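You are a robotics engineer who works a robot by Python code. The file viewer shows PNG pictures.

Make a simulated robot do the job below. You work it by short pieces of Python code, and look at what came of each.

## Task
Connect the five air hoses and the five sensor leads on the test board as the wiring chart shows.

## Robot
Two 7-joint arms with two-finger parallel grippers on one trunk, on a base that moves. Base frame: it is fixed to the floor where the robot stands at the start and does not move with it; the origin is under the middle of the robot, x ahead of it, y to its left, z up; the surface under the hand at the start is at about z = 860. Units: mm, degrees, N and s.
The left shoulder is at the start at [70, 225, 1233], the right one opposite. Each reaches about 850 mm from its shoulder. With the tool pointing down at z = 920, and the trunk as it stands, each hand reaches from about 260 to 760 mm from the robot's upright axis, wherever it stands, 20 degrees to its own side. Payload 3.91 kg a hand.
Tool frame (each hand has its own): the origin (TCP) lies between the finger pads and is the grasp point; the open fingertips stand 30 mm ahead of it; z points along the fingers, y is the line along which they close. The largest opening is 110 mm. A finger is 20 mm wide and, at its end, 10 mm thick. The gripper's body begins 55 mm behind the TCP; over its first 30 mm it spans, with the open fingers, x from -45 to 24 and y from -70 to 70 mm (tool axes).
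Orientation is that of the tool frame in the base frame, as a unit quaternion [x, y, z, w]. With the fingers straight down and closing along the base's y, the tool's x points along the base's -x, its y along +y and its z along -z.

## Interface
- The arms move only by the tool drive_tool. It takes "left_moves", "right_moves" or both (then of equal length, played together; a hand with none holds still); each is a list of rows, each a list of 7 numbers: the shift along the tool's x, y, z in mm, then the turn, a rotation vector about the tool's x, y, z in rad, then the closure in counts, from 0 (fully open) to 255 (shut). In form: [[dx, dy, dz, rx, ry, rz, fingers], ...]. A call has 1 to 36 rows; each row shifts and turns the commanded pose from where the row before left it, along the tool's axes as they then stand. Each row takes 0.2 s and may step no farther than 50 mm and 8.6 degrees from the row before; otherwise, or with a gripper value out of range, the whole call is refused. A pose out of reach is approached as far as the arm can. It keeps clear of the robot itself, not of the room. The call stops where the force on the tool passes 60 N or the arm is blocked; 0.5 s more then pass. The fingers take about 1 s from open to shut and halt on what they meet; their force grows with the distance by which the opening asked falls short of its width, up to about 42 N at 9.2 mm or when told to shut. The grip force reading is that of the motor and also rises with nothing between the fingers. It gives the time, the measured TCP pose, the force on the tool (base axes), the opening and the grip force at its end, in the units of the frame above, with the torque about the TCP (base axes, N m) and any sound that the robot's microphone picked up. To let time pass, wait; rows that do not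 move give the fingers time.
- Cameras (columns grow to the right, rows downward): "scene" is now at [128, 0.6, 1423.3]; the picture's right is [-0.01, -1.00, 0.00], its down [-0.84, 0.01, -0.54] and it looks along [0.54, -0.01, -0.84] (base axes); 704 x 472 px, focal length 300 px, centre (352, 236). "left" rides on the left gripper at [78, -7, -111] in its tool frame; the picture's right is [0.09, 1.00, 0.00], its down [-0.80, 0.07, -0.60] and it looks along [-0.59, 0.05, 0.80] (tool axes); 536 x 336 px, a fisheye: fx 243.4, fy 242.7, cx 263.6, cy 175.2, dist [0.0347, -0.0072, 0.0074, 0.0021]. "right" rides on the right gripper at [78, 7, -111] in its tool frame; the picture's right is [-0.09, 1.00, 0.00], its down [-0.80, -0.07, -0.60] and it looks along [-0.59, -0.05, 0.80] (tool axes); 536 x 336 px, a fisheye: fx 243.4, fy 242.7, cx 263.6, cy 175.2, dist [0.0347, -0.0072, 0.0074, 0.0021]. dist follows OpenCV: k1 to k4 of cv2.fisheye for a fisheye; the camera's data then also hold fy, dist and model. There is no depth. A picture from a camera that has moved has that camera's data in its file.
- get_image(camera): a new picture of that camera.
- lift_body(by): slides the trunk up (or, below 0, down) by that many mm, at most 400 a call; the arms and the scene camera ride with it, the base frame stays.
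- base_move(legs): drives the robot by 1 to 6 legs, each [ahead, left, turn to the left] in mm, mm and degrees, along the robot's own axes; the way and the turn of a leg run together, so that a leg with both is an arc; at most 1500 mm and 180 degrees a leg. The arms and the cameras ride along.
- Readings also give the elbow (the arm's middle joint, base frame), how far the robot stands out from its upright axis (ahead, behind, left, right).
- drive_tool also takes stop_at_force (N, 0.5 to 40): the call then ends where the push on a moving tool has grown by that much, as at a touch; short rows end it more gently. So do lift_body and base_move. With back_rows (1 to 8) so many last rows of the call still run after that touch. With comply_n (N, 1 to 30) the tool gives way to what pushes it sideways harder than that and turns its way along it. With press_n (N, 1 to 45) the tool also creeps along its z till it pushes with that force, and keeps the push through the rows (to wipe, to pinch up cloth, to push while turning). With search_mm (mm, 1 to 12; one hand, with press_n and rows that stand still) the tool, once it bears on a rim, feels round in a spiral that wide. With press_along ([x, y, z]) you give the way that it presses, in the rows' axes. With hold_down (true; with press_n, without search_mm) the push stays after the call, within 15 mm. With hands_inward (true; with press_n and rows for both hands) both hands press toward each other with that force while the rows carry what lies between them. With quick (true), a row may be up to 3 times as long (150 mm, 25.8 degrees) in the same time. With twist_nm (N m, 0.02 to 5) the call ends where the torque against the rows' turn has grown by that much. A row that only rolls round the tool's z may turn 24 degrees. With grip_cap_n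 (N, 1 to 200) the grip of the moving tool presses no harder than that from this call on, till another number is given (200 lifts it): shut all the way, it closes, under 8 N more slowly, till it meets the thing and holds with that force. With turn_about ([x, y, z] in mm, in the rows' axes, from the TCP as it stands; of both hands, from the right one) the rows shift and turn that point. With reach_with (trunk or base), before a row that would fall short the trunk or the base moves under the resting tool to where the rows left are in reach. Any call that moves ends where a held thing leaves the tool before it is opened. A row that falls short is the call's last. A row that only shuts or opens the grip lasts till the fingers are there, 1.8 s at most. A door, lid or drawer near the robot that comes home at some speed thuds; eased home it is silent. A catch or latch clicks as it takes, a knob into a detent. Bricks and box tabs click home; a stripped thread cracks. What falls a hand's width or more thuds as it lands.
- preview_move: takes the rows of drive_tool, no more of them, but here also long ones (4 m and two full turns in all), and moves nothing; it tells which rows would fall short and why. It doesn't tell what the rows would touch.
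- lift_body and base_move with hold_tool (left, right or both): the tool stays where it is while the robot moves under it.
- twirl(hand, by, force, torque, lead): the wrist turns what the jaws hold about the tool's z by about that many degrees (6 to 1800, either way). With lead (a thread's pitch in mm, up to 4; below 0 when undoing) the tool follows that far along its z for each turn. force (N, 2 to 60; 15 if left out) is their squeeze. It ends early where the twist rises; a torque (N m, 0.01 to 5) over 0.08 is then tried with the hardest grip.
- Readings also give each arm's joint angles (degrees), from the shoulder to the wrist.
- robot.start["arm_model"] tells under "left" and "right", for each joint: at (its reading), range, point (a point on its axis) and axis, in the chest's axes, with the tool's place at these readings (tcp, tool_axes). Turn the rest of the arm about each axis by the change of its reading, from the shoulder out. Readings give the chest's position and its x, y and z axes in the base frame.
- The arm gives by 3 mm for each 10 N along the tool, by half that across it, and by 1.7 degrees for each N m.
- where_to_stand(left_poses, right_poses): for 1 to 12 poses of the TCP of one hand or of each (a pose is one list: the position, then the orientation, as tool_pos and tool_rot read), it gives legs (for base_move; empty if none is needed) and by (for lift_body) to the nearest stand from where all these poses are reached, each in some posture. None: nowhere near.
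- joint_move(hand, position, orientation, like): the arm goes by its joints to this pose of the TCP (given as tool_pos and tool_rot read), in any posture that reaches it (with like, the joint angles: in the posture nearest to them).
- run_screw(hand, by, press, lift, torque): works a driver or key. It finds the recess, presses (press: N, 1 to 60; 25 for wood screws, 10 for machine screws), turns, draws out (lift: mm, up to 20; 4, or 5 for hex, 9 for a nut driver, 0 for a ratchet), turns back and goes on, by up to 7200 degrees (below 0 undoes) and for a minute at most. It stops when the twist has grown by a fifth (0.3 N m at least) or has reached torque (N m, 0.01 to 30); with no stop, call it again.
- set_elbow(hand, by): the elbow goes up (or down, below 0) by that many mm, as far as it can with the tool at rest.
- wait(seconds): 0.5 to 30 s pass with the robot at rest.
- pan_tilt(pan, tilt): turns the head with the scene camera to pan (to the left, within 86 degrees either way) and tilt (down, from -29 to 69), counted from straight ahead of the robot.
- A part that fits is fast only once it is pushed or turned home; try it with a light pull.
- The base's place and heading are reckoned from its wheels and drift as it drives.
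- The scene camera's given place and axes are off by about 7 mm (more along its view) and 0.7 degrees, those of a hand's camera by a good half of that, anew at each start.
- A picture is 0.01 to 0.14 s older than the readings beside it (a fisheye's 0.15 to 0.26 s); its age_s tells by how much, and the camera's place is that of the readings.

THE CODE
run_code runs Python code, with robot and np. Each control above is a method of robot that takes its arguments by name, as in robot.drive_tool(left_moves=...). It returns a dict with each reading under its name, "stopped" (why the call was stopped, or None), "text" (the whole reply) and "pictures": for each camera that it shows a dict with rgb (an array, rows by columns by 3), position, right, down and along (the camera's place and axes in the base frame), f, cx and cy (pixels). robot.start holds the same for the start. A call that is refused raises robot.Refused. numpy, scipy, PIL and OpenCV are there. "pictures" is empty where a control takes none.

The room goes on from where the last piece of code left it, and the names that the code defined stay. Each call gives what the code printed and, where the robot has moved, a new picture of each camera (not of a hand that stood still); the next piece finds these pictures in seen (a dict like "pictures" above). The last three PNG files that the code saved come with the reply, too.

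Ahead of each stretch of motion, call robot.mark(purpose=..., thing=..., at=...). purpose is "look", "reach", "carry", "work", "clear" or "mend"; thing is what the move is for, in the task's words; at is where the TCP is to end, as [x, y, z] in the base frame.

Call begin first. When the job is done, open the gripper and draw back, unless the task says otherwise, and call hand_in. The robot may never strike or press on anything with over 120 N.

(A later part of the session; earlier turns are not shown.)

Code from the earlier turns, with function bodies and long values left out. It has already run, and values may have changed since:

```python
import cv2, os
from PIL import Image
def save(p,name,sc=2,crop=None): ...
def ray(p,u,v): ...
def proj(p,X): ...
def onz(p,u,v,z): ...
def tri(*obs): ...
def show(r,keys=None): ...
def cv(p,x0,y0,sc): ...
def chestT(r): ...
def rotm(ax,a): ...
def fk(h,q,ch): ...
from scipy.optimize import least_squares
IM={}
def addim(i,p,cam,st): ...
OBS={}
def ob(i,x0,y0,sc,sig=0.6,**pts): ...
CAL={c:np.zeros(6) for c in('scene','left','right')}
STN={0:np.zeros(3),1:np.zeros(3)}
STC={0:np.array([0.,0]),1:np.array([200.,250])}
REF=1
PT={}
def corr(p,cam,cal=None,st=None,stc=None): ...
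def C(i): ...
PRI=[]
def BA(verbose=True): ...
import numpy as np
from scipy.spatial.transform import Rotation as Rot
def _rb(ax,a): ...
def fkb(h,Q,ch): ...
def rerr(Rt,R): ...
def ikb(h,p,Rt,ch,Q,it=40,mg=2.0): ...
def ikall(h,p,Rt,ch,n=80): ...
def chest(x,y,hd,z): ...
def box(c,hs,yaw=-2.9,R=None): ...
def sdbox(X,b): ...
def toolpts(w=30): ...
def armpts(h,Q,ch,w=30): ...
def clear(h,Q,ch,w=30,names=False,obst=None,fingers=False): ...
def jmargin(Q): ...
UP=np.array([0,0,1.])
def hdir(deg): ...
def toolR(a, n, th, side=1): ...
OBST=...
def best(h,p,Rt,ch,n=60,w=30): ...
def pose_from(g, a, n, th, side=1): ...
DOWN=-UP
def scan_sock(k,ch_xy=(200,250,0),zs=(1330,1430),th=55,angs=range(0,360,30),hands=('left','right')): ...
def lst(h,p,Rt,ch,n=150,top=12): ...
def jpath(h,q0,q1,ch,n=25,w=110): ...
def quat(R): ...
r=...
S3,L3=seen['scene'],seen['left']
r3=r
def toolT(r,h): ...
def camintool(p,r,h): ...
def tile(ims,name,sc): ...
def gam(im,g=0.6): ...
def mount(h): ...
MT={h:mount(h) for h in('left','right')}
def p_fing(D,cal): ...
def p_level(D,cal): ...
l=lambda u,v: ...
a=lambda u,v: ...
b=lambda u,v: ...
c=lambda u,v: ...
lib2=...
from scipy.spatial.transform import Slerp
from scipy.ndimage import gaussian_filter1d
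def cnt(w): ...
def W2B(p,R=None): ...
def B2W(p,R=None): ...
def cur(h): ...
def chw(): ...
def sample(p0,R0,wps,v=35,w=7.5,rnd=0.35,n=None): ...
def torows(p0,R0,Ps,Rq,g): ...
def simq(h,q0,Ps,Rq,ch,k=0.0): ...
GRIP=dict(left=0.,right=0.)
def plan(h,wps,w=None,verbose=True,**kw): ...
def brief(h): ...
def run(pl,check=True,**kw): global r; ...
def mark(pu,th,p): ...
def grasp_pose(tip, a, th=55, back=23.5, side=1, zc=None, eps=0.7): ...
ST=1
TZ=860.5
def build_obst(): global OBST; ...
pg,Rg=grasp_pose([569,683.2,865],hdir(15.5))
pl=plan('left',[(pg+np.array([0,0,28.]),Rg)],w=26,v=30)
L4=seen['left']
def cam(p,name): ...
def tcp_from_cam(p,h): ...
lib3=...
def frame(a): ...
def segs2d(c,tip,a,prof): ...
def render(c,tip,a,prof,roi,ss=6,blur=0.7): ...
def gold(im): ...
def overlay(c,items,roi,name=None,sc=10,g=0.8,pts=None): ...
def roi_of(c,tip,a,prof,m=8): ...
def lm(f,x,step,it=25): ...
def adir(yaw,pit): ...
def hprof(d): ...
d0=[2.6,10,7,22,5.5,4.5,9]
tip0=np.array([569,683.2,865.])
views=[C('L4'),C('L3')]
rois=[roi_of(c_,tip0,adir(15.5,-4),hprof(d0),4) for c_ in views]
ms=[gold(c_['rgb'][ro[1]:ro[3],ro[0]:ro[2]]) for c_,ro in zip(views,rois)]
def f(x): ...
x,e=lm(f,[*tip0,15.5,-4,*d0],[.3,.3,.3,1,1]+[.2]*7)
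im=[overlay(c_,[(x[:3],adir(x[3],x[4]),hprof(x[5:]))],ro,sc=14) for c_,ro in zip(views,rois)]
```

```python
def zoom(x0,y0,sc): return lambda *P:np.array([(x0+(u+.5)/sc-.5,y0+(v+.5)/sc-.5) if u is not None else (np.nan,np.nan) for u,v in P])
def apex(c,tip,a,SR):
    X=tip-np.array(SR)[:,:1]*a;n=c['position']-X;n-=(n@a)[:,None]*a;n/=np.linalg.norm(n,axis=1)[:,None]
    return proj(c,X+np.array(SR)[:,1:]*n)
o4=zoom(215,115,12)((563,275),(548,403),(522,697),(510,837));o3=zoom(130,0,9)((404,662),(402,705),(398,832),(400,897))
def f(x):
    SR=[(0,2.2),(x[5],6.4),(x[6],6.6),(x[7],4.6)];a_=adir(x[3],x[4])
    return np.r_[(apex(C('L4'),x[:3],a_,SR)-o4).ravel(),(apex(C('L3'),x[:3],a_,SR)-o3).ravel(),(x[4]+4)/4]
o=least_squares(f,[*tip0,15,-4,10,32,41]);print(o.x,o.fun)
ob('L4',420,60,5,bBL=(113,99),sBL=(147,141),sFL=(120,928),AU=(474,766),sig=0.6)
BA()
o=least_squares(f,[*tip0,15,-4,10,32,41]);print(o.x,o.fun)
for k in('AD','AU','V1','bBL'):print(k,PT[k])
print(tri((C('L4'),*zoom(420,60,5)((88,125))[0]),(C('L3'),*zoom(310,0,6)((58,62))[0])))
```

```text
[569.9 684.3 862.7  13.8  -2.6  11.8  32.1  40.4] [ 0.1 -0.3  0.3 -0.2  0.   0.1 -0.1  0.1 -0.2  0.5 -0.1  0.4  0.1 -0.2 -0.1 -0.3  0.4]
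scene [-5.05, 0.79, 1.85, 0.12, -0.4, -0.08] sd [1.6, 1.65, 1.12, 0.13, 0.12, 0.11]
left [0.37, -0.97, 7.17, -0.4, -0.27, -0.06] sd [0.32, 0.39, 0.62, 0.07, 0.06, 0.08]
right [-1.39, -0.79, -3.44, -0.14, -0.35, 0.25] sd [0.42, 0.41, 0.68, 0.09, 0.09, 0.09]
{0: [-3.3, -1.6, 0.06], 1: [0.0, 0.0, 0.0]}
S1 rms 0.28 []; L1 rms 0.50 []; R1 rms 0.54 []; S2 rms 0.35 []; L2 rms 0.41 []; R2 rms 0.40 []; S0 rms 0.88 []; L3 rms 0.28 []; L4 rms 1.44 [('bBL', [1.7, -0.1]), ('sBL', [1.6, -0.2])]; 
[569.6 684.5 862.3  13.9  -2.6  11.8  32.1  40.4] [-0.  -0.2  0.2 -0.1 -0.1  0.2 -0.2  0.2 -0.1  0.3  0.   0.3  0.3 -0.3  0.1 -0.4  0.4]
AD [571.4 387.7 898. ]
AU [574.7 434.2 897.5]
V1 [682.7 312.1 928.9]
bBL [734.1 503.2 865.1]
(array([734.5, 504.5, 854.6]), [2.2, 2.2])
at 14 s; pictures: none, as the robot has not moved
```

```python
lib4='''
from scipy.sparse import lil_matrix
NZ={}
def C(i):
    p,cam_,st=IM[i];return corr(p,cam_,CAL[cam_]+NZ.get(i,np.zeros(6)),STN[st],STC[st])
def BA(verbose=True,sp=0.7,sr=0.12):
    cnt_={}
    for (i,k) in OBS: cnt_.setdefault(k,[]).append(i)
    names=[k for k in cnt_ if len(cnt_[k])>=2]
    for k in names:
        if k not in PT: PT[k]=tri(*[(C(i),*OBS[(i,k)][:2]) for i in cnt_[k]])[0]
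    cams=list(CAL);sts=[k for k in STN if k!=REF];idx={k:j for j,k in enumerate(names)};by={}
    for (i,k),v in OBS.items():
        if k in idx: by.setdefault(i,[]).append((idx[k],)+v)
    by={i:np.array(v) for i,v in by.items()};ims=list(by)
    x0=np.concatenate([CAL[c] for c in cams]+[STN[k] for k in sts]+[NZ.get(i,np.zeros(6)) for i in ims]+[PT[k] for k in names])
    n1=18+3*len(sts);n0=n1+6*len(ims)
    def unpack(x):
        cal={c:x[6*j:6*j+6] for j,c in enumerate(cams)}
        st={k:x[18+3*j:21+3*j] for j,k in enumerate(sts)};st[REF]=np.zeros(3)
        return cal,st,x[n1:n0].reshape(-1,6),x[n0:].reshape(-1,3)
    def fim(x,j,raw=False):
        cal,st,nz,X=unpack(x);i=ims[j];A=by[i];p,cam_,k=IM[i];q=corr(p,cam_,cal[cam_]+nz[j],st[k],STC[k])
        e=(proj(q,X[A[:,0].astype(int)])-A[:,1:3])
        return e if raw else (e/A[:,3:4]).ravel()
    def fpr(x):
        cal,st,nz,X=unpack(x);res=[]
        for c in cams: res.append(cal[c]/(np.array([4,4,6,.45,.45,.45]) if c=='scene' else np.array([2.5,2.5,4,.3,.3,.3])))
        for k in sts: res.append(st[k]/np.array([10,10,1.]))
        res.append((nz/np.array([sp]*3+[sr]*3)).ravel())
        D={k:X[idx[k]] for k in names}
        for g in PRI: res.append(np.atleast_1d(g(D,cal)))
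        return np.concatenate(res)
    x=x0.copy();h=1e-3
    for it in range(4):
        Js=[];es=[]
        for j,i in enumerate(ims):
            p,cam_,k=IM[i];e=fim(x,j);J=np.zeros((len(e),len(x)));ci=cams.index(cam_)
            for m in range(6):
                y=x.copy();y[6*ci+m]+=h;J[:,6*ci+m]=J[:,n1+6*j+m]=(fim(y,j)-e)/h
            if k!=REF:
                for m in range(3):
                    y=x.copy();y[18+3*sts.index(k)+m]+=h;J[:,18+3*sts.index(k)+m]=(fim(y,j)-e)/h
            ids=by[i][:,0].astype(int)
            for m in range(3):
                y=x.copy();y[n0+3*ids+m]+=h;d=(fim(y,j)-e)/h
                J[np.arange(len(e)),n0+3*np.repeat(ids,2)+m]=d
            w=(1+(e/2)**2)**-.25;Js.append(J*w[:,None]);es.append(e*w)
        e=fpr(x)
        if it==0 or it==2: Jp=np.stack([(fpr(x+h*np.eye(1,len(x),m)[0])-e)/h for m in range(len(x))],1)
        J=np.concatenate(Js+[Jp]);e=np.concatenate(es+[e]);H=J.T@J+1e-9*np.eye(len(x));x=x-np.linalg.solve(H,J.T@e)
    cal,st,nz,X=unpack(x);CAL.update(cal);STN.update(st)
    for j,i in enumerate(ims): NZ[i]=nz[j]
    for k in names: PT[k]=X[idx[k]]
    if verbose:
        sd=np.sqrt(np.diag(np.linalg.inv(H)))
        for j,c in enumerate(cams): print(c,np.round(CAL[c],2).tolist(),'sd',np.round(sd[6*j:6*j+6],2).tolist())
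        print({k:np.round(v,2).tolist() for k,v in STN.items()},'nz rms',np.round(np.sqrt((nz**2).mean(0)),2).tolist())
        for j,i in enumerate(ims):
            e=fim(x,j,True);m=np.linalg.norm(e,axis=1)
            if verbose>1 or j>=len(ims)-4 or m.max()>1.5: print(i,'rms %.2f'%np.sqrt((m**2).mean()),np.round(nz[j],2).tolist(),[(names[int(by[i][k,0])],np.round(e[k],1).tolist()) for k in np.where(m>1.5)[0]])
        print('sd AD',sd[n0+3*idx['AD']:][:3])
'''
exec(lib4)
BA(2)
o=least_squares(f,[*tip0,15,-4,10,32,41]);print(o.x,o.fun)
for k in('AD','AU','V1','bBL'):print(k,PT[k])
print(tri((C('L4'),*zoom(420,60,5)((88,125))[0]),(C('L3'),*zoom(310,0,6)((58,62))[0])))
```

```text
scene [-4.54, -0.5, 3.61, -0.08, -0.58, -0.09] sd [1.71, 1.76, 1.32, 0.16, 0.16, 0.14]
left [0.11, -0.26, 6.85, -0.17, -0.15, 0.01] sd [0.38, 0.42, 0.62, 0.12, 0.09, 0.11]
right [-2.12, -0.41, -2.68, 0.01, -0.07, 0.29] sd [0.51, 0.49, 0.67, 0.15, 0.14, 0.12]
{0: [-1.52, -0.22, 0.04], 1: [0.0, 0.0, 0.0]} nz rms [0.14, 0.27, 0.29, 0.04, 0.07, 0.05]
S1 rms 0.22 [-0.05, 0.07, -0.23, 0.02, -0.02, -0.05] []
L1 rms 0.24 [0.03, -0.13, 0.02, 0.04, -0.05, 0.04] []
R1 rms 0.27 [0.05, 0.27, 0.12, -0.03, 0.02, -0.01] []
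S2 rms 0.29 [-0.19, -0.18, 0.15, 0.0, -0.05, 0.02] []
L2 rms 0.23 [0.07, 0.29, 0.11, -0.09, 0.05, -0.05] []
R2 rms 0.22 [-0.3, -0.21, -0.13, 0.02, -0.04, 0.01] []
S0 rms 0.54 [0.1, 0.1, 0.12, -0.02, 0.03, 0.03] []
L3 rms 0.18 [-0.19, -0.3, 0.51, -0.04, -0.14, -0.06] []
L4 rms 0.72 [-0.01, 0.55, -0.61, 0.05, 0.12, 0.12] []
sd AD [1.1 1.  1.2]
[568.2 683.7 864.9  13.7  -2.2  11.6  31.7  39.9] [-0.3 -0.1 -0.1 -0.  -0.3  0.3 -0.4  0.3  0.2  0.1  0.3  0.1  0.5 -0.5  0.3 -0.5  0.4]
AD [570.2 389.7 899.5]
AU [573.  435.9 899.3]
V1 [681.1 314.3 930.2]
bBL [730.9 504.4 868.1]
(array([727.9, 506.7, 860.2]), [1.7, 1.7])
at 14 s; pictures: none, as the robot has not moved
```

```python
TZ=860
pg,Rg=grasp_pose([568.2,683.7,865],hdir(13.8),back=25,eps=0)
p0,R0=cur('left');pc,Rc=tcp_from_cam(L4,'left');p0=(p0+pc)/2
zs=[22,14,8,4.5,3,2,1,0,-1,-2,-3]
Ps=np.array([pg+[0,0,z] for z in zs]);Ps[0]=(Ps[0]+p0)/2;Ps[0,2]=pg[2]+22
rows=torows(p0,R0,Ps,[Rg]*len(zs),cnt(26))
r=robot.drive_tool(left_moves=rows,stop_at_force=3);brief('left');print(pg);print(r['text'])
p,R=cur('left');print('corner',p+R@np.array([-10,0,30]))
```

```text
left t 16.5 stop stopped in row 11 (left hand): the force on the tool changed by as much as was asked; the commanded pose now lies on the row's line, as far along as the tool got pos [526.  674.1 885. ] F [0.1, 0.1, 0.1] w 25.8 gf 0.1 q [ -17   64  -60   92   48  -19 -108] elb [235.8, 740.0, 1287.8] chest z 1430.7 {}
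[525.6 673.2 885.4]
clock: 16.5
left_tool_pos: [526.0, 674.1, 885.0]
left_tool_rot: [0.881, 0.108, 0.458, -0.056]
left_ft_force: [0.1, 0.1, 0.1]
left_wrist_torque: [-0.02, 0.02, 0.03]
left_width: 25.8
left_gripper_force: 0.1
left_joint angles: [-16.9, 64.5, -60.0, 91.6, 48.1, -19.2, -108.5]
left_elbow: [235.8, 740.0, 1287.8]
right_tool_pos: [505.2, 215.4, 1405.5]
right_tool_rot: [0.0, 1.0, -0.001, -0.001]
right_ft_force: [0.3, -0.3, 0.5]
right_wrist_torque: [-0.02, -0.02, 0.01]
right_width: 110.0
right_gripper_force: 0.0
right_joint angles: [140.4, 24.2, -90.1, 119.3, -83.8, 50.1, -172.1]
right_elbow: [445.5, -79.1, 1649.0]
left joints allow a turn about the tool's z of: [70.0, -350.0]
trunk travel left (down, up): [-926.0, 14.0]
robot x, y, heading: [199.1, 250.8, 0.0]
stands out: [362.0, 265.0, 562.0, 384.0]
chest position: [202.2, 251.0, 1430.7]
chest axes: [[1.0, 0.0007, -0.0022], [-0.0007, 1.0, -0.0015], [0.0022, 0.0015, 1.0]]
head pan, tilt: [-0.8, 57.2]
stopped in row 11 (left hand): the force on the tool changed by as much as was asked; the commanded pose now lies on the row's line, as far along as the tool got
corner [544.3 678.6 859.6]
at 16 s; pictures: scene, left
```

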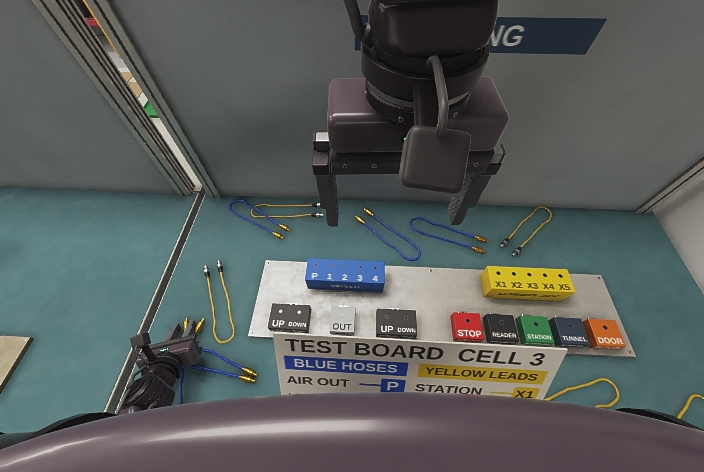

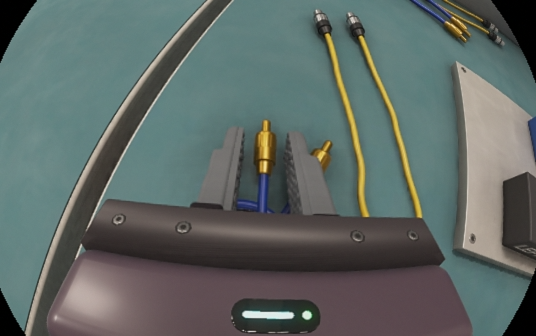

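```python
L5=seen['left']
r=robot.drive_tool(left_moves=[[0,0,0,0,0,0,255]]);GRIP['left']=255.;brief('left')
L6=robot.get_image(camera='left')['pictures']['left']
tile([L5['rgb'][105:205,225:305],L6['rgb'][105:205,225:305]],'a.png',10)
print(tcp_from_cam(L5,'left')[0],tcp_from_cam(L6,'left')[0])
```

```text
left t 17.2 stop None pos [525.8 674.1 885. ] F [-0.3, 0.1, 0.5] w 12.5 gf 42.4 q [ -17   65  -60   92   48  -19 -108] elb [235.8, 740.0, 1287.8] chest z 1430.8 {'left_mean force': [-0.03, -0.01, -0.02], 'right_mean force': [-0.04, 0.19, -0.19]}
[525.8 674.8 885.2] [525.7 674.8 885.2]
at 17 s; pictures: scene, left, a.png
```

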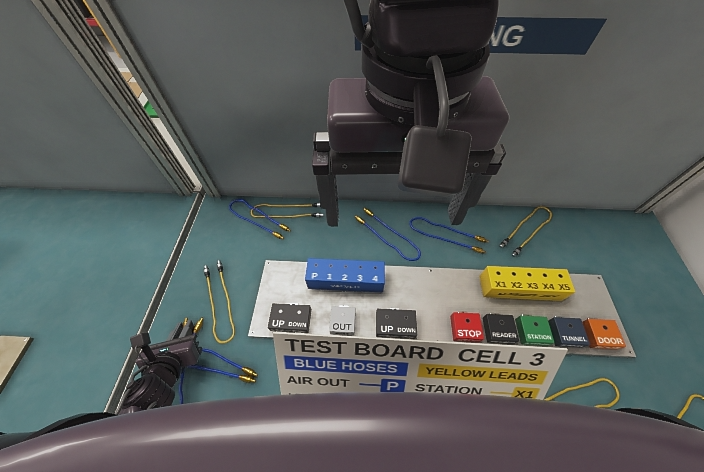

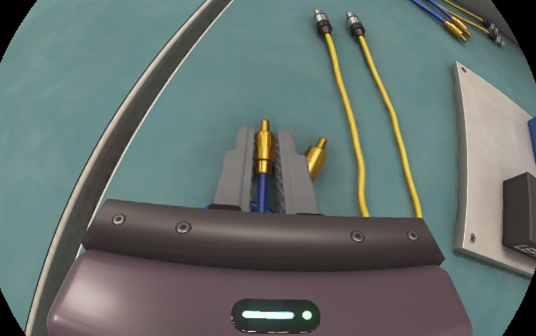

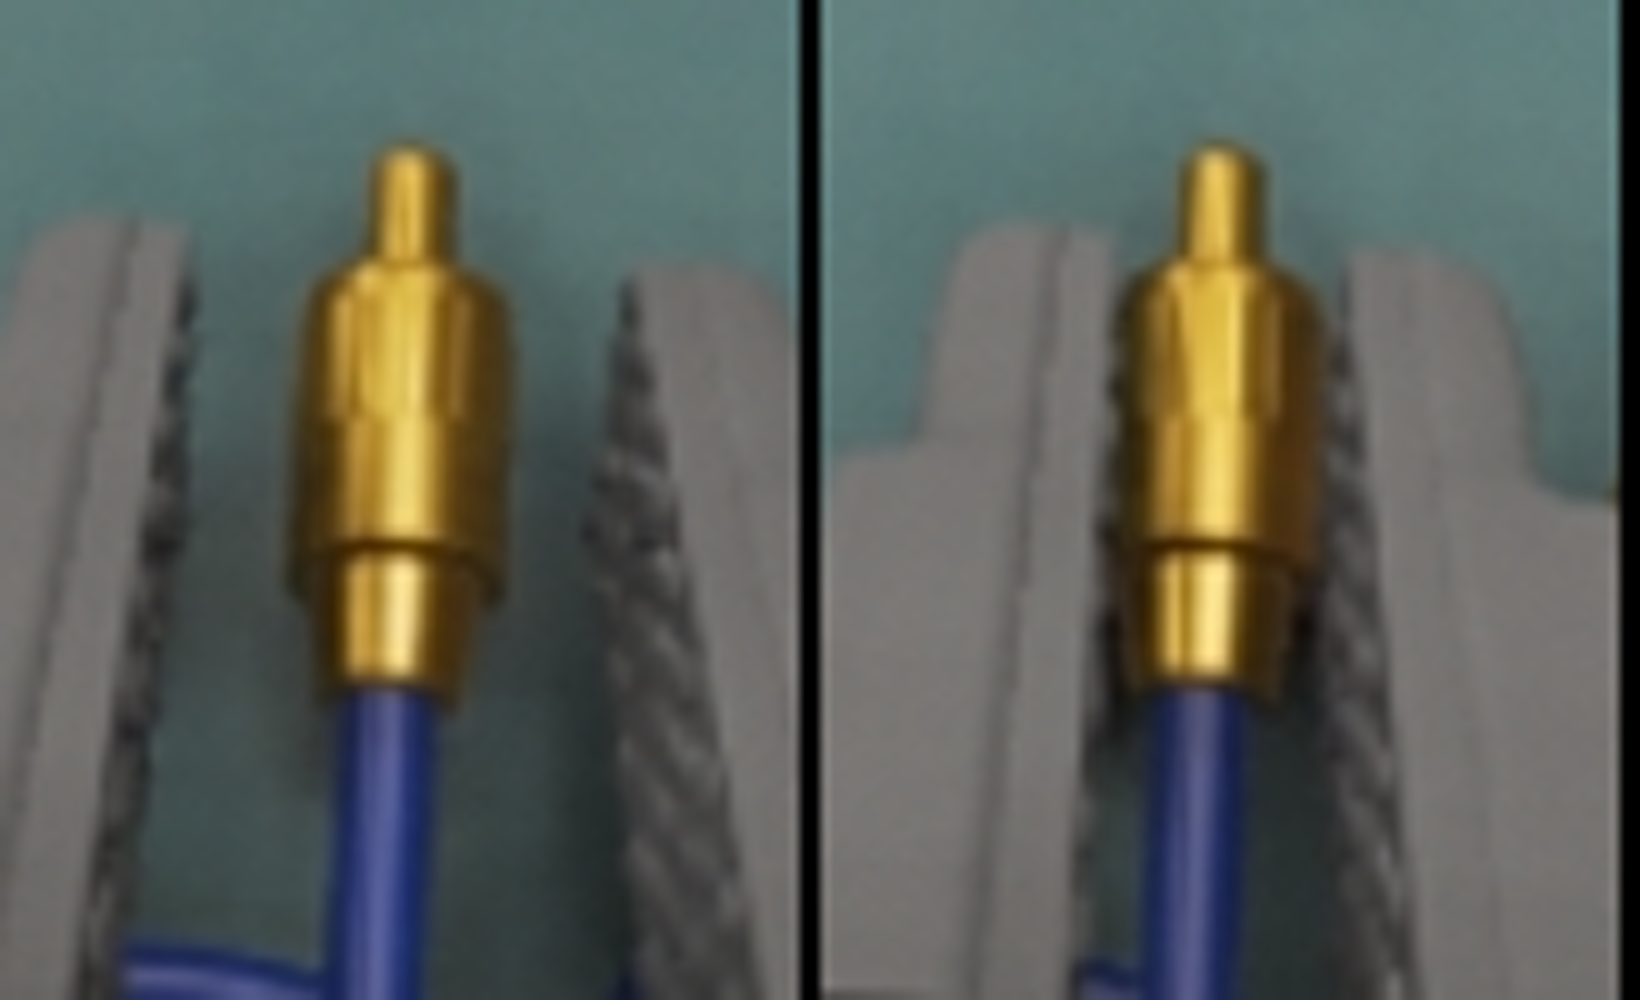

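```python
HS=[(0,2.2),(11.7,6.4),(31.8,6.7),(40,4.6)]
HP=hprof([2.7,11.7,6.9,20.1,5.6,4.7,8.2])
def tcam(h,p=None):
    q=corr(MT[h],h)
    if p is not None: q['rgb']=p['rgb']
    return q
def inhand(h,o,SR,th=55,hgt=7.0,pit=0,side=1,sh=0.5,sp=2.5):
    # plug pose in the tool frame; x: tip behind(-)/ahead of corner A along a, height of mid-body, lateral, pitch, yaw
    R=toolR(np.array([1.,0,0]),UP,th,side);A_=np.array([-10*side,0,30.]);c=tcam(h);mid=(SR[1][0]+SR[2][0])/2
    def pose(x):
        a=adir(x[4],x[3]);m=np.array([x[0]-mid,x[2],x[1]]);return A_+R.T@(m+mid*a),R.T@a
    def f(x):
        e=(apex(c,*pose(x),SR)-o).ravel()/0.4
        return np.r_[e[np.isfinite(e)],(x[1]-hgt)/sh,(x[3]-pit)/sp,x[2]/1.0,x[4]/2]
    q=least_squares(f,[25,hgt,0,pit,0]);print('inhand',q.x,'res',q.fun);return pose(q.x)
HELD={}
HELD['left']=inhand('left',zoom(225,105,10)((402,145),(400,262),(385,541),(378,685)),HS,pit=-2)
print(HELD)
def ins_pose(h,tipW,ang,aW=DOWN):
    t,a=HELD[h];n=-(np.array([0,0,1.])-a*a[2]);n/=np.linalg.norm(n)
    Ft=np.stack([a,n,np.cross(a,n)],1);nw=hdir(ang);nw=nw-aW*(nw@aW);nw/=np.linalg.norm(nw)
    R=np.stack([aW,nw,np.cross(aW,nw)],1)@Ft.T
    return np.asarray(tipW,float)-R@t,R
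def slerp(Ra,Rb,u): return Slerp([0,1],Rot.from_matrix([Ra,Rb]))(u).as_matrix()
p0,R0=cur('left');pi,Ri=ins_pose('left',PT['AD']+[0,0,7],87)
wps=[(p0+[0,-5,55],slerp(R0,Ri,0.08)),((p0+pi)/2*[1,1,0]+[0,0,1000],slerp(R0,Ri,0.6)),(pi+[0,8,40],Ri),(pi,Ri)]
pl=plan('left',wps,v=30)
mark('carry','air hose 1 to LEFT DOWN',pi+[0,0,-19])
if pl['ok']: run(pl)
```

```text
inhand [22.9  6.9  0.2 -3.7  0.3] res [ 0.4  0.2 -0.4 -0.8 -0.   0.5  0.1 -0.  -0.1 -0.7  0.2  0.2]
{'left': (array([ 7.6, -0.3, 45.6]), array([ 0.5, -0. ,  0.9]))}
plan 18 rows ok True clear 36 table@0 jm 12 qend [ 13  46 -37  96 -68 -14  12]
left t 21.2 stop None pos [571.8 404.3 947.7] F [-0.8, -0.1, -0.4] w 12.2 gf 42.3 q [ 13  46 -37  97 -67 -14  13] elb [333.3, 684.3, 1226.3] chest z 1431.5 {}
  err [ 0.5 -2.4 -1.7] rot [ 0.1 -0.  -0.1]
at 22 s; pictures: scene, left
```

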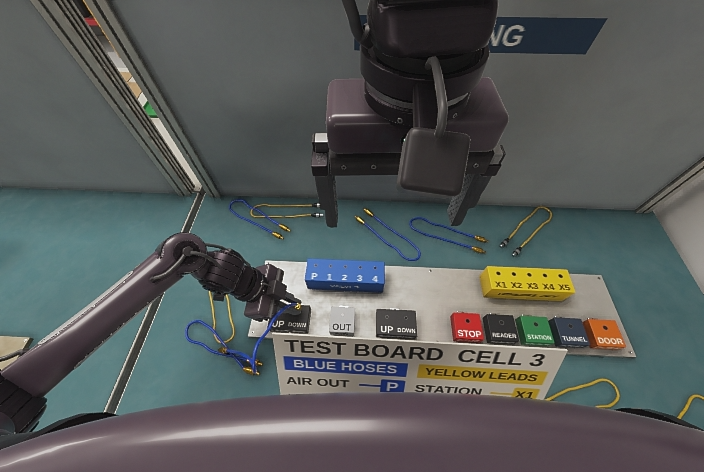

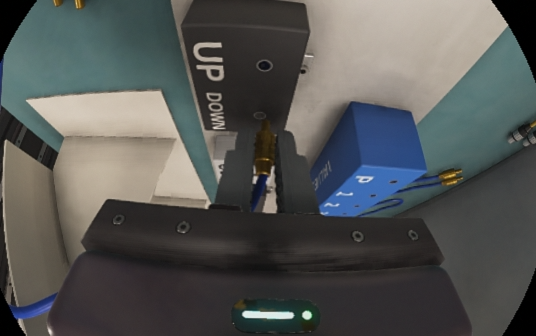

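```python
L7=seen['left'];S7=seen['scene'];addim('L7',L7,'left',1)
Rr=robot.get_image(camera='right')['pictures']['right']
t,a_=HELD['left']
im=overlay(tcam('left',L7),[(t,a_,HP)],(225,50,305,190),sc=9,g=0.6)
tile([im,cv2.resize(gam(L7['rgb'][50:190,225:305],.6),None,fx=9,fy=9,interpolation=cv2.INTER_CUBIC)],'a.png',1)
save(S7,'b.png',7,(170,240,350,400))
save(gam(L7['rgb'],.7),'c.png',7,(300,90,480,230))
print(proj(C('L7'),[PT['AD'],PT['AU'],PT['P'],PT['V1']]),tcp_from_cam(L7,'left')[0])
```

```text
[[264.  113.8]
 [270.4  62.5]
 [397.3 181.5]
 [376.3 195.3]] [572.1 405.9 947.9]
at 22 s; pictures: a.png, b.png, c.png
```

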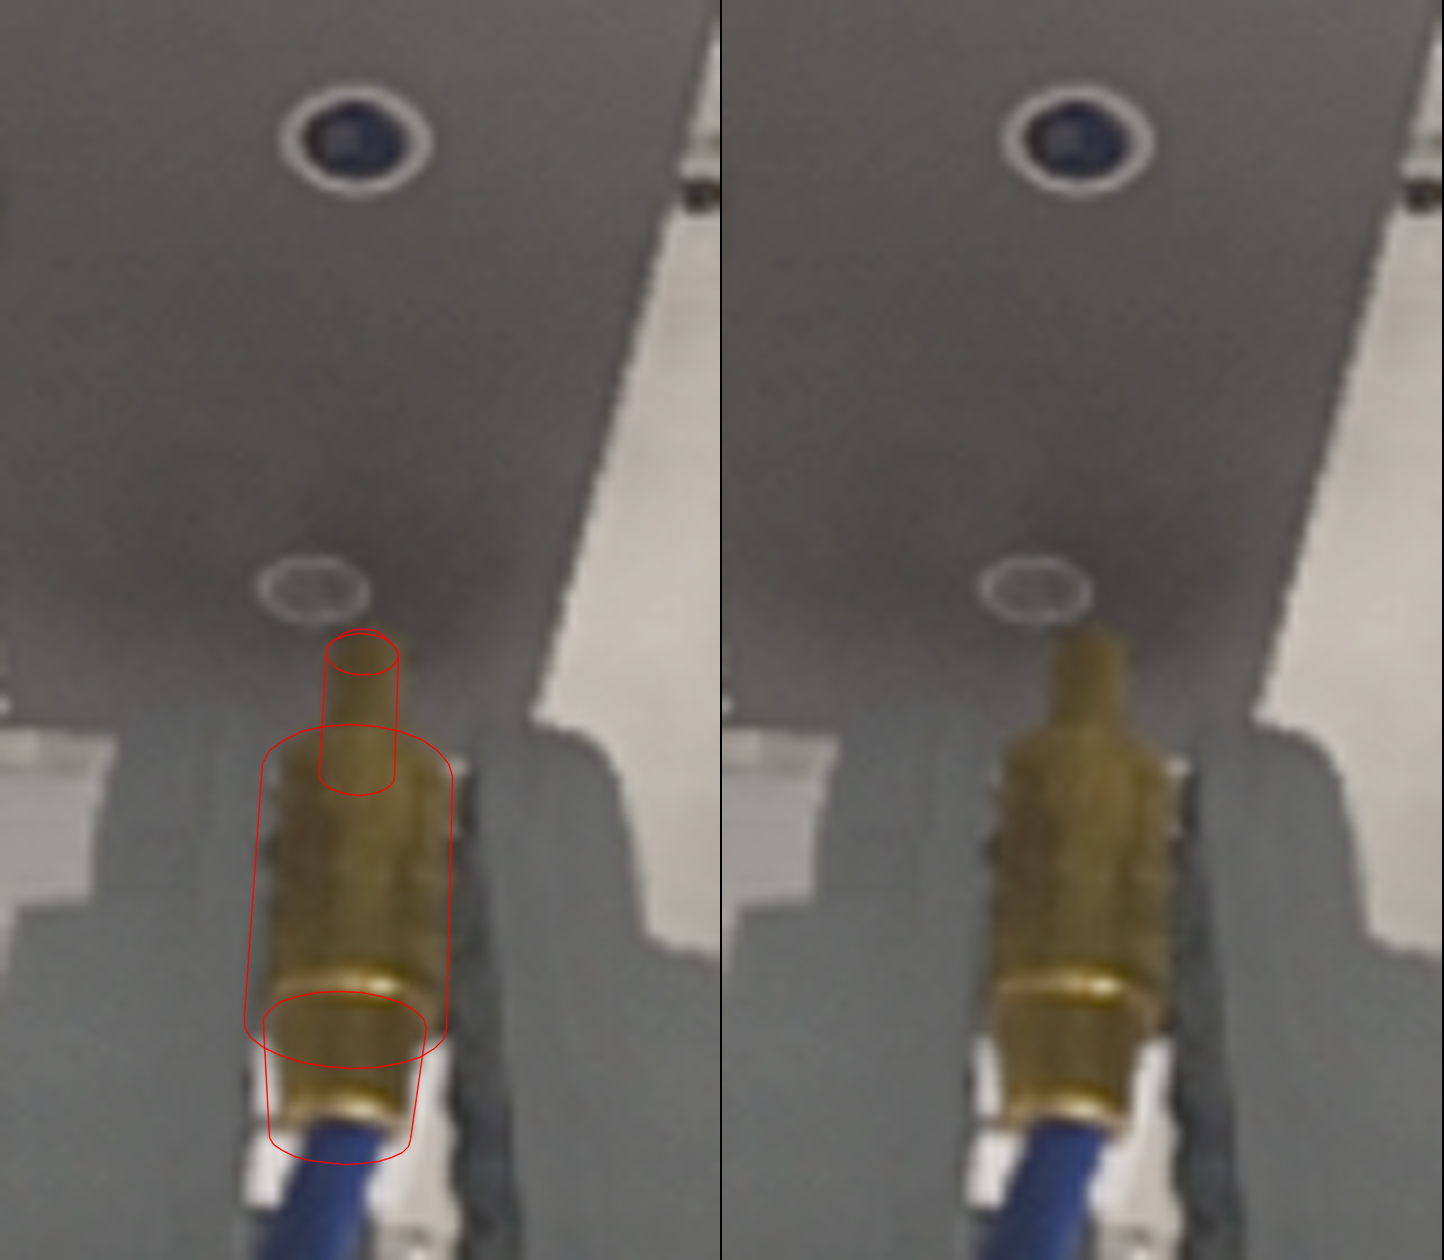

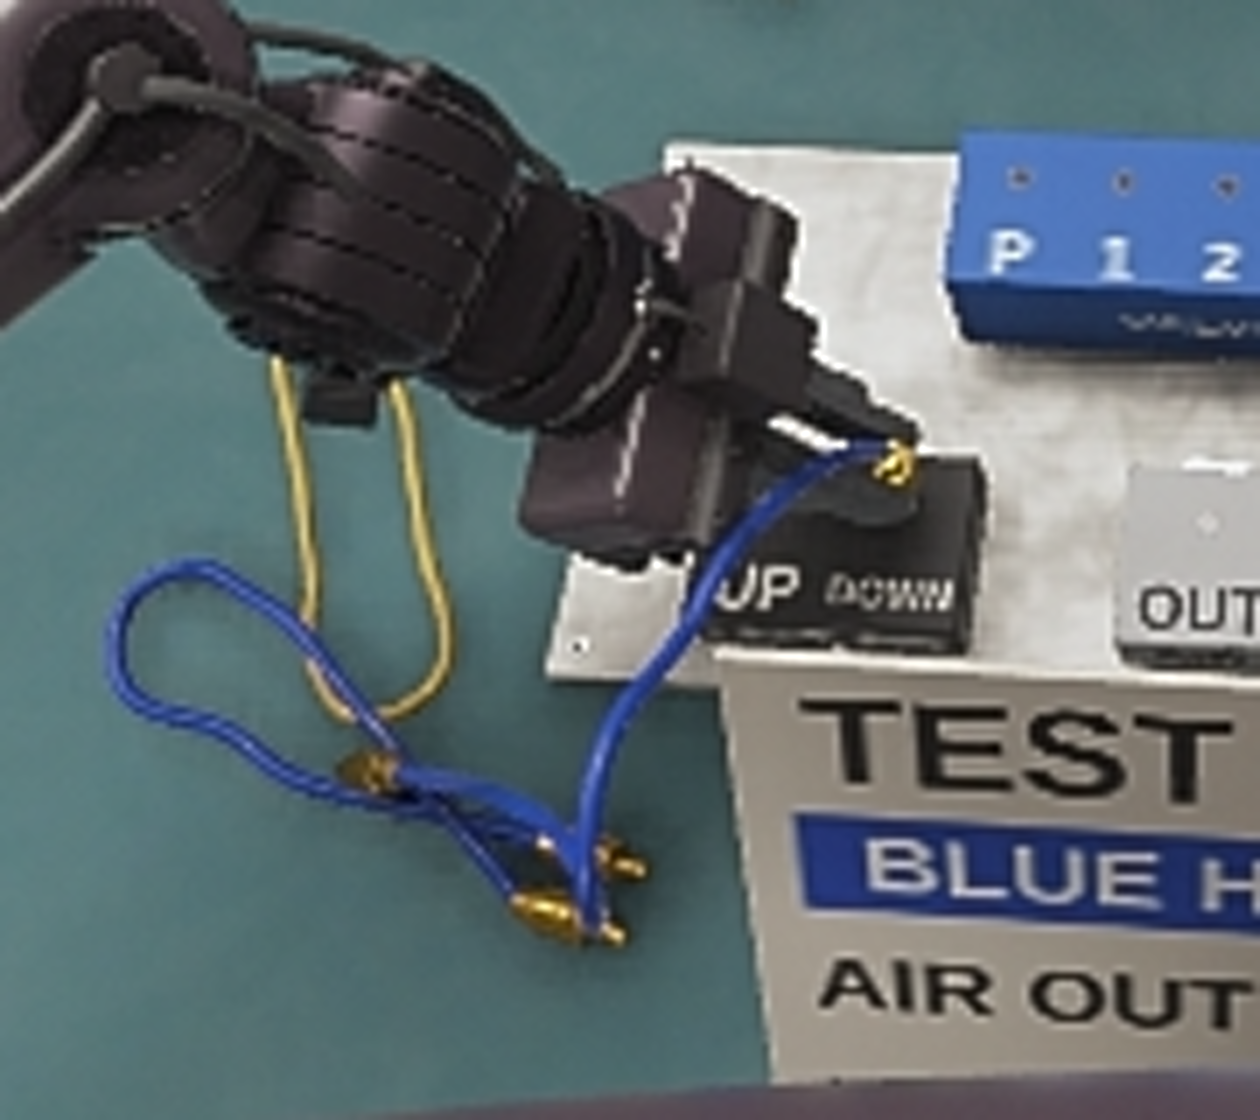

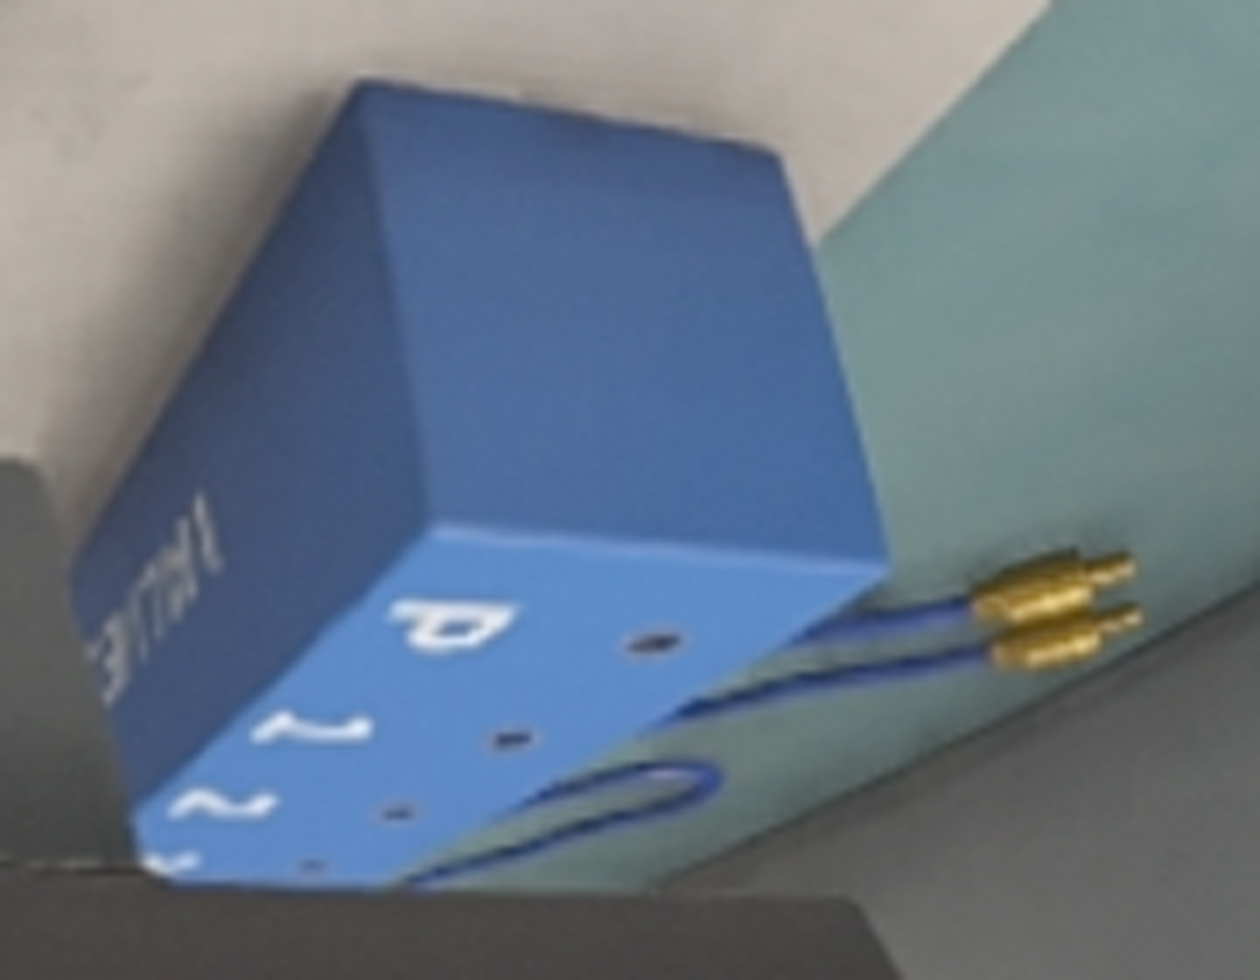

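```python
ob('L7',225,50,9,AD=(313,590),AU=(356,141),sig=0.25)
ob('L7',300,90,7,P=(654,643),V1=(511,740),V2=(398,812),V3=(313,866),sig=0.3)
BA(2,sp=1.2,sr=0.2)
for k in('AD','AU','P','V1','bBL'):print(k,PT[k])
def held_world(h,c):
    # the held plug in the world, by way of the (corrected) camera pose c
    m=tcam(h);Rm=np.stack([m['right'],m['down'],m['along']],1);Rc=np.stack([c['right'],c['down'],c['along']],1)
    R=Rc@Rm.T;t,a=HELD[h];return c['position']+R@(t-m['position']),R@a
print(held_world('left',C('L7')),held_world('left',cam(L7,'left')))
```

```text
scene [-4.34, -0.51, 3.47, -0.14, -0.54, -0.05] sd [1.87, 1.91, 1.54, 0.19, 0.18, 0.17]
left [0.1, -0.13, 6.46, -0.14, -0.13, 0.07] sd [0.43, 0.43, 0.59, 0.13, 0.12, 0.12]
right [-2.11, -0.21, -2.74, 0.08, -0.07, 0.3] sd [0.59, 0.56, 0.7, 0.17, 0.17, 0.14]
{0: [-1.81, -0.09, 0.04], 1: [0.0, 0.0, 0.0]} nz rms [0.5, 0.47, 0.57, 0.06, 0.1, 0.09]
S1 rms 0.22 [-0.13, 0.16, -0.4, 0.03, -0.05, -0.07] []
L1 rms 0.24 [0.05, -0.22, 0.23, 0.06, -0.11, 0.01] []
R1 rms 0.25 [-0.04, 0.41, 0.14, -0.0, 0.01, -0.0] []
S2 rms 0.27 [-0.37, -0.36, 0.36, -0.04, -0.07, 0.03] []
L2 rms 0.21 [-0.24, 0.15, 0.13, -0.04, 0.01, -0.08] []
R2 rms 0.22 [-0.59, -0.52, -0.41, 0.05, -0.05, 0.04] []
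S0 rms 0.52 [0.11, 0.16, 0.18, -0.02, 0.0, 0.03] []
L3 rms 0.17 [0.46, 0.01, 0.57, -0.12, -0.15, -0.07] []
L4 rms 0.51 [-0.2, 1.2, -1.06, 0.07, 0.2, 0.25] []
L7 rms 0.07 [1.3, -0.23, -1.09, -0.08, 0.1, 0.09] []
sd AD [0.9 1.  1.2]
AD [568.8 389.5 900.1]
AU [571.5 435.5 900.1]
P [681.9 352.1 930.5]
V1 [679.7 314.  930.5]
bBL [729.1 503.7 868.9]
(array([572.6, 389.9, 905.3]), array([ 0.,  0., -1.])) (array([571. , 388.9, 904.9]), array([ 0.,  0., -1.]))
at 22 s; pictures: none, as the robot has not moved
```

```python
def rel(h,ds,g=None):
    # world-axis steps -> rows, no turn
    R=cur(h)[1];return [[*(R.T@np.array(d,float)).tolist(),0,0,0,GRIP[h] if g is None else g] for d in ds]
def tipnow(h):
    p,R=cur(h);return p+R@HELD[h][0]
print(tipnow('left'))
mark('work','push air hose 1 into LEFT DOWN',cur('left')[0]+[-4,0,-17])
r=robot.drive_tool(left_moves=rel('left',[(-2.5,-.2,-.5),(-1.7,-.2,-1.5)]+[(0,0,-1.5)]*12),stop_at_force=8);brief('left');print(tipnow('left'));print(r['text'][-400:])
```

```text
[570.7 387.3 904.7]
left t 25.0 stop stopped in row 11 (left hand): the force on the tool changed by as much as was asked; the commanded pose now lies on the row's line, as far along as the tool got pos [568.4 404.9 937.9] F [0.0, 1.1, -0.8] w 12.1 gf 42.4 q [ 12  46 -38  96 -66 -14  11] elb [330.3, 685.1, 1224.7] chest z 1431.4 {}
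[567.2 388.  894.9]
.0]
robot x, y, heading: [199.1, 250.8, 0.0]
stands out: [429.0, 265.0, 516.0, 385.0]
chest position: [204.1, 251.3, 1431.4]
chest axes: [[1.0, 0.0006, -0.0032], [-0.0006, 1.0, -0.0011], [0.0032, 0.0011, 1.0]]
head pan, tilt: [-0.8, 57.2]
stopped in row 11 (left hand): the force on the tool changed by as much as was asked; the commanded pose now lies on the row's line, as far along as the tool got
at 25 s; pictures: scene, left
```

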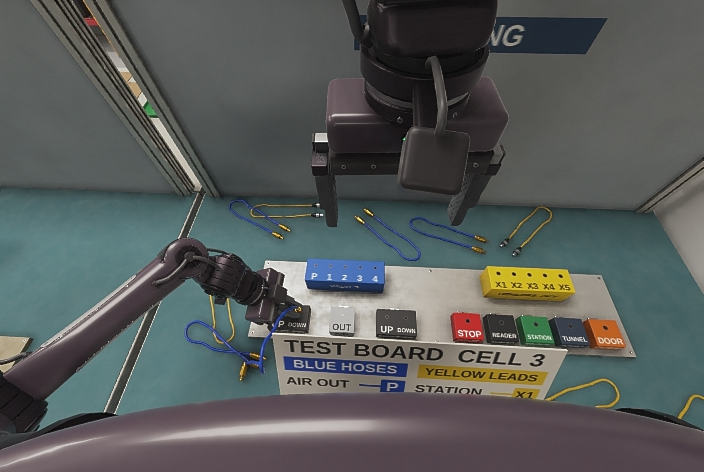

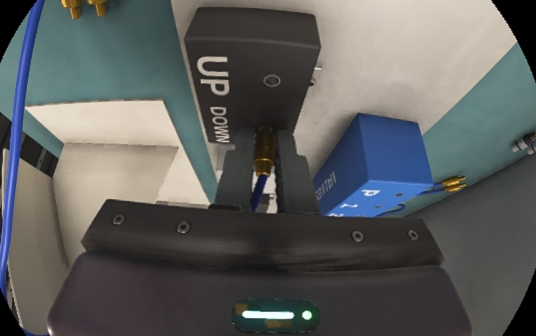

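```python
L8=seen['left']
t,a_=HELD['left']
im=overlay(tcam('left',L8),[(t,a_,HP)],(225,65,305,190),sc=10,g=0.5)
tile([im,cv2.resize(gam(L8['rgb'][65:190,225:305],.5),None,fx=10,fy=10,interpolation=cv2.INTER_CUBIC)],'a.png',1)
print(r['text'])
```

```text
clock: 25.0
left_tool_pos: [568.4, 404.9, 937.9]
left_tool_rot: [0.703, 0.659, -0.194, 0.185]
left_ft_force: [0.0, 1.1, -0.8]
left_wrist_torque: [0.03, 0.04, -0.03]
left_width: 12.1
left_gripper_force: 42.4
left_joint angles: [12.2, 46.3, -37.5, 96.2, -66.0, -14.3, 11.3]
left_elbow: [330.3, 685.1, 1224.7]
right_tool_pos: [505.6, 215.4, 1405.6]
right_tool_rot: [0.0, 1.0, -0.001, -0.001]
right_ft_force: [-0.1, 0.0, -0.1]
right_wrist_torque: [0.01, 0.0, -0.02]
right_width: 110.0
right_gripper_force: 0.1
right_joint angles: [140.5, 24.1, -89.9, 119.4, -83.8, 50.2, -171.8]
right_elbow: [448.3, -78.7, 1649.6]
left joints allow a turn about the tool's z of: [190.0, -170.0]
trunk travel left (down, up): [-926.0, 14.0]
robot x, y, heading: [199.1, 250.8, 0.0]
stands out: [429.0, 265.0, 516.0, 385.0]
chest position: [204.1, 251.3, 1431.4]
chest axes: [[1.0, 0.0006, -0.0032], [-0.0006, 1.0, -0.0011], [0.0032, 0.0011, 1.0]]
head pan, tilt: [-0.8, 57.2]
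stopped in row 11 (left hand): the force on the tool changed by as much as was asked; the commanded pose now lies on the row's line, as far along as the tool got
at 25 s; pictures: a.png
```

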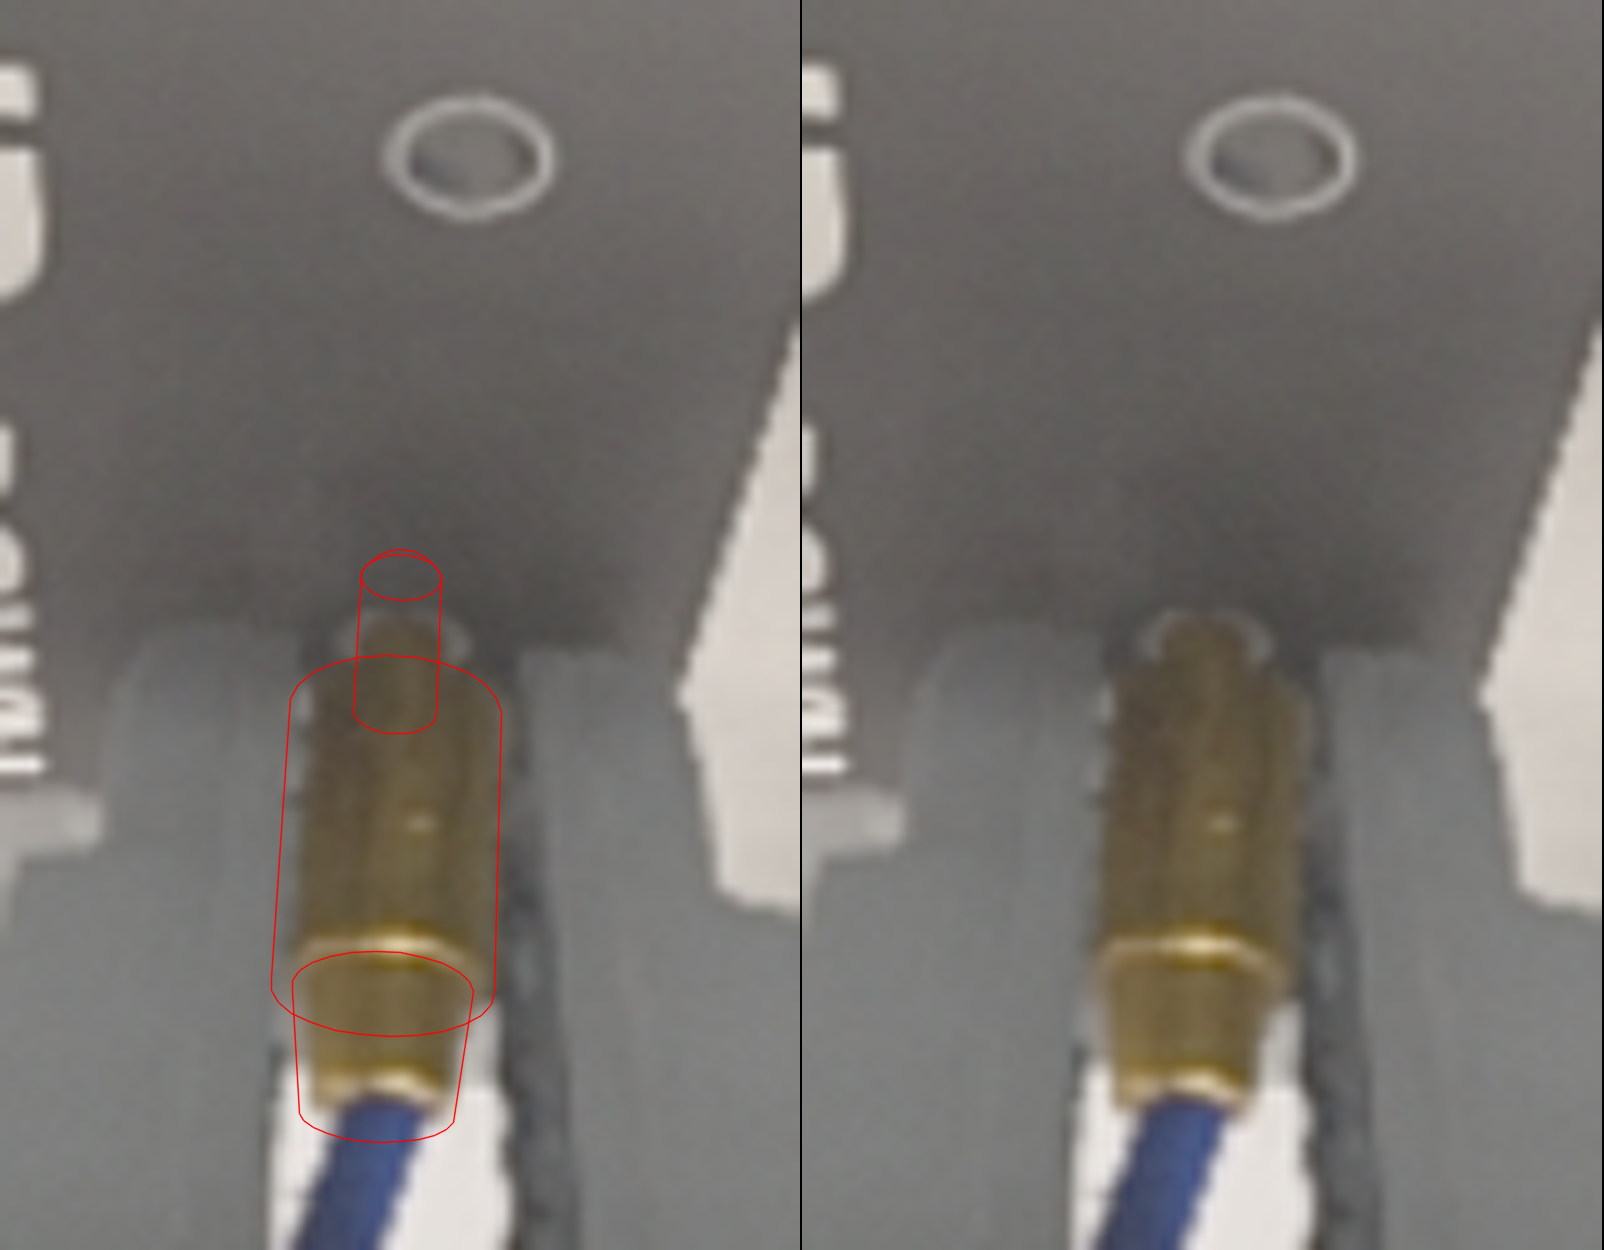

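```python
def extra(r):
    L=r['text'].split('\n');i=[k for k,x in enumerate(L) if x.startswith('head pan')]
    print('  |',' / '.join(L[i[0]+1:] if i else L[-2:]),[x for x in L[:i[0]] if 'sound' in x or 'click' in x or 'mean' in x] if i else '')
ax=(cur('left')[1].T@DOWN).tolist()
r=robot.drive_tool(left_moves=[[0,0,0,0,0,0,255]]*6,press_n=22,press_along=ax);brief('left');print(tipnow('left'));extra(r)
L9=robot.get_image(camera='left')['pictures']['left']
im=overlay(tcam('left',L9),[(t,a_,HP)],(225,65,305,190),sc=10,g=0.5)
tile([im,cv2.resize(gam(L9['rgb'][65:190,225:305],.5),None,fx=10,fy=10,interpolation=cv2.INTER_CUBIC)],'a.png',1)
```

```text
left t 26.4 stop None pos [567.6 407.4 933.7] F [-5.2, 4.3, 21.1] w 12.1 gf 41.9 q [ 12  46 -38  94 -65 -13   9] elb [330.9, 678.6, 1220.4] chest z 1431.9 {'left_mean force': [-2.81, 3.31, 14.36], 'right_mean force': [0.17, -0.06, -0.22], 'heard': 'snap'}
[566.4 389.8 891. ]
  | heard: snap ['left_mean force: [-2.81, 3.31, 14.36]', 'right_mean force: [0.17, -0.06, -0.22]']
at 26 s; pictures: scene, left, a.png
```

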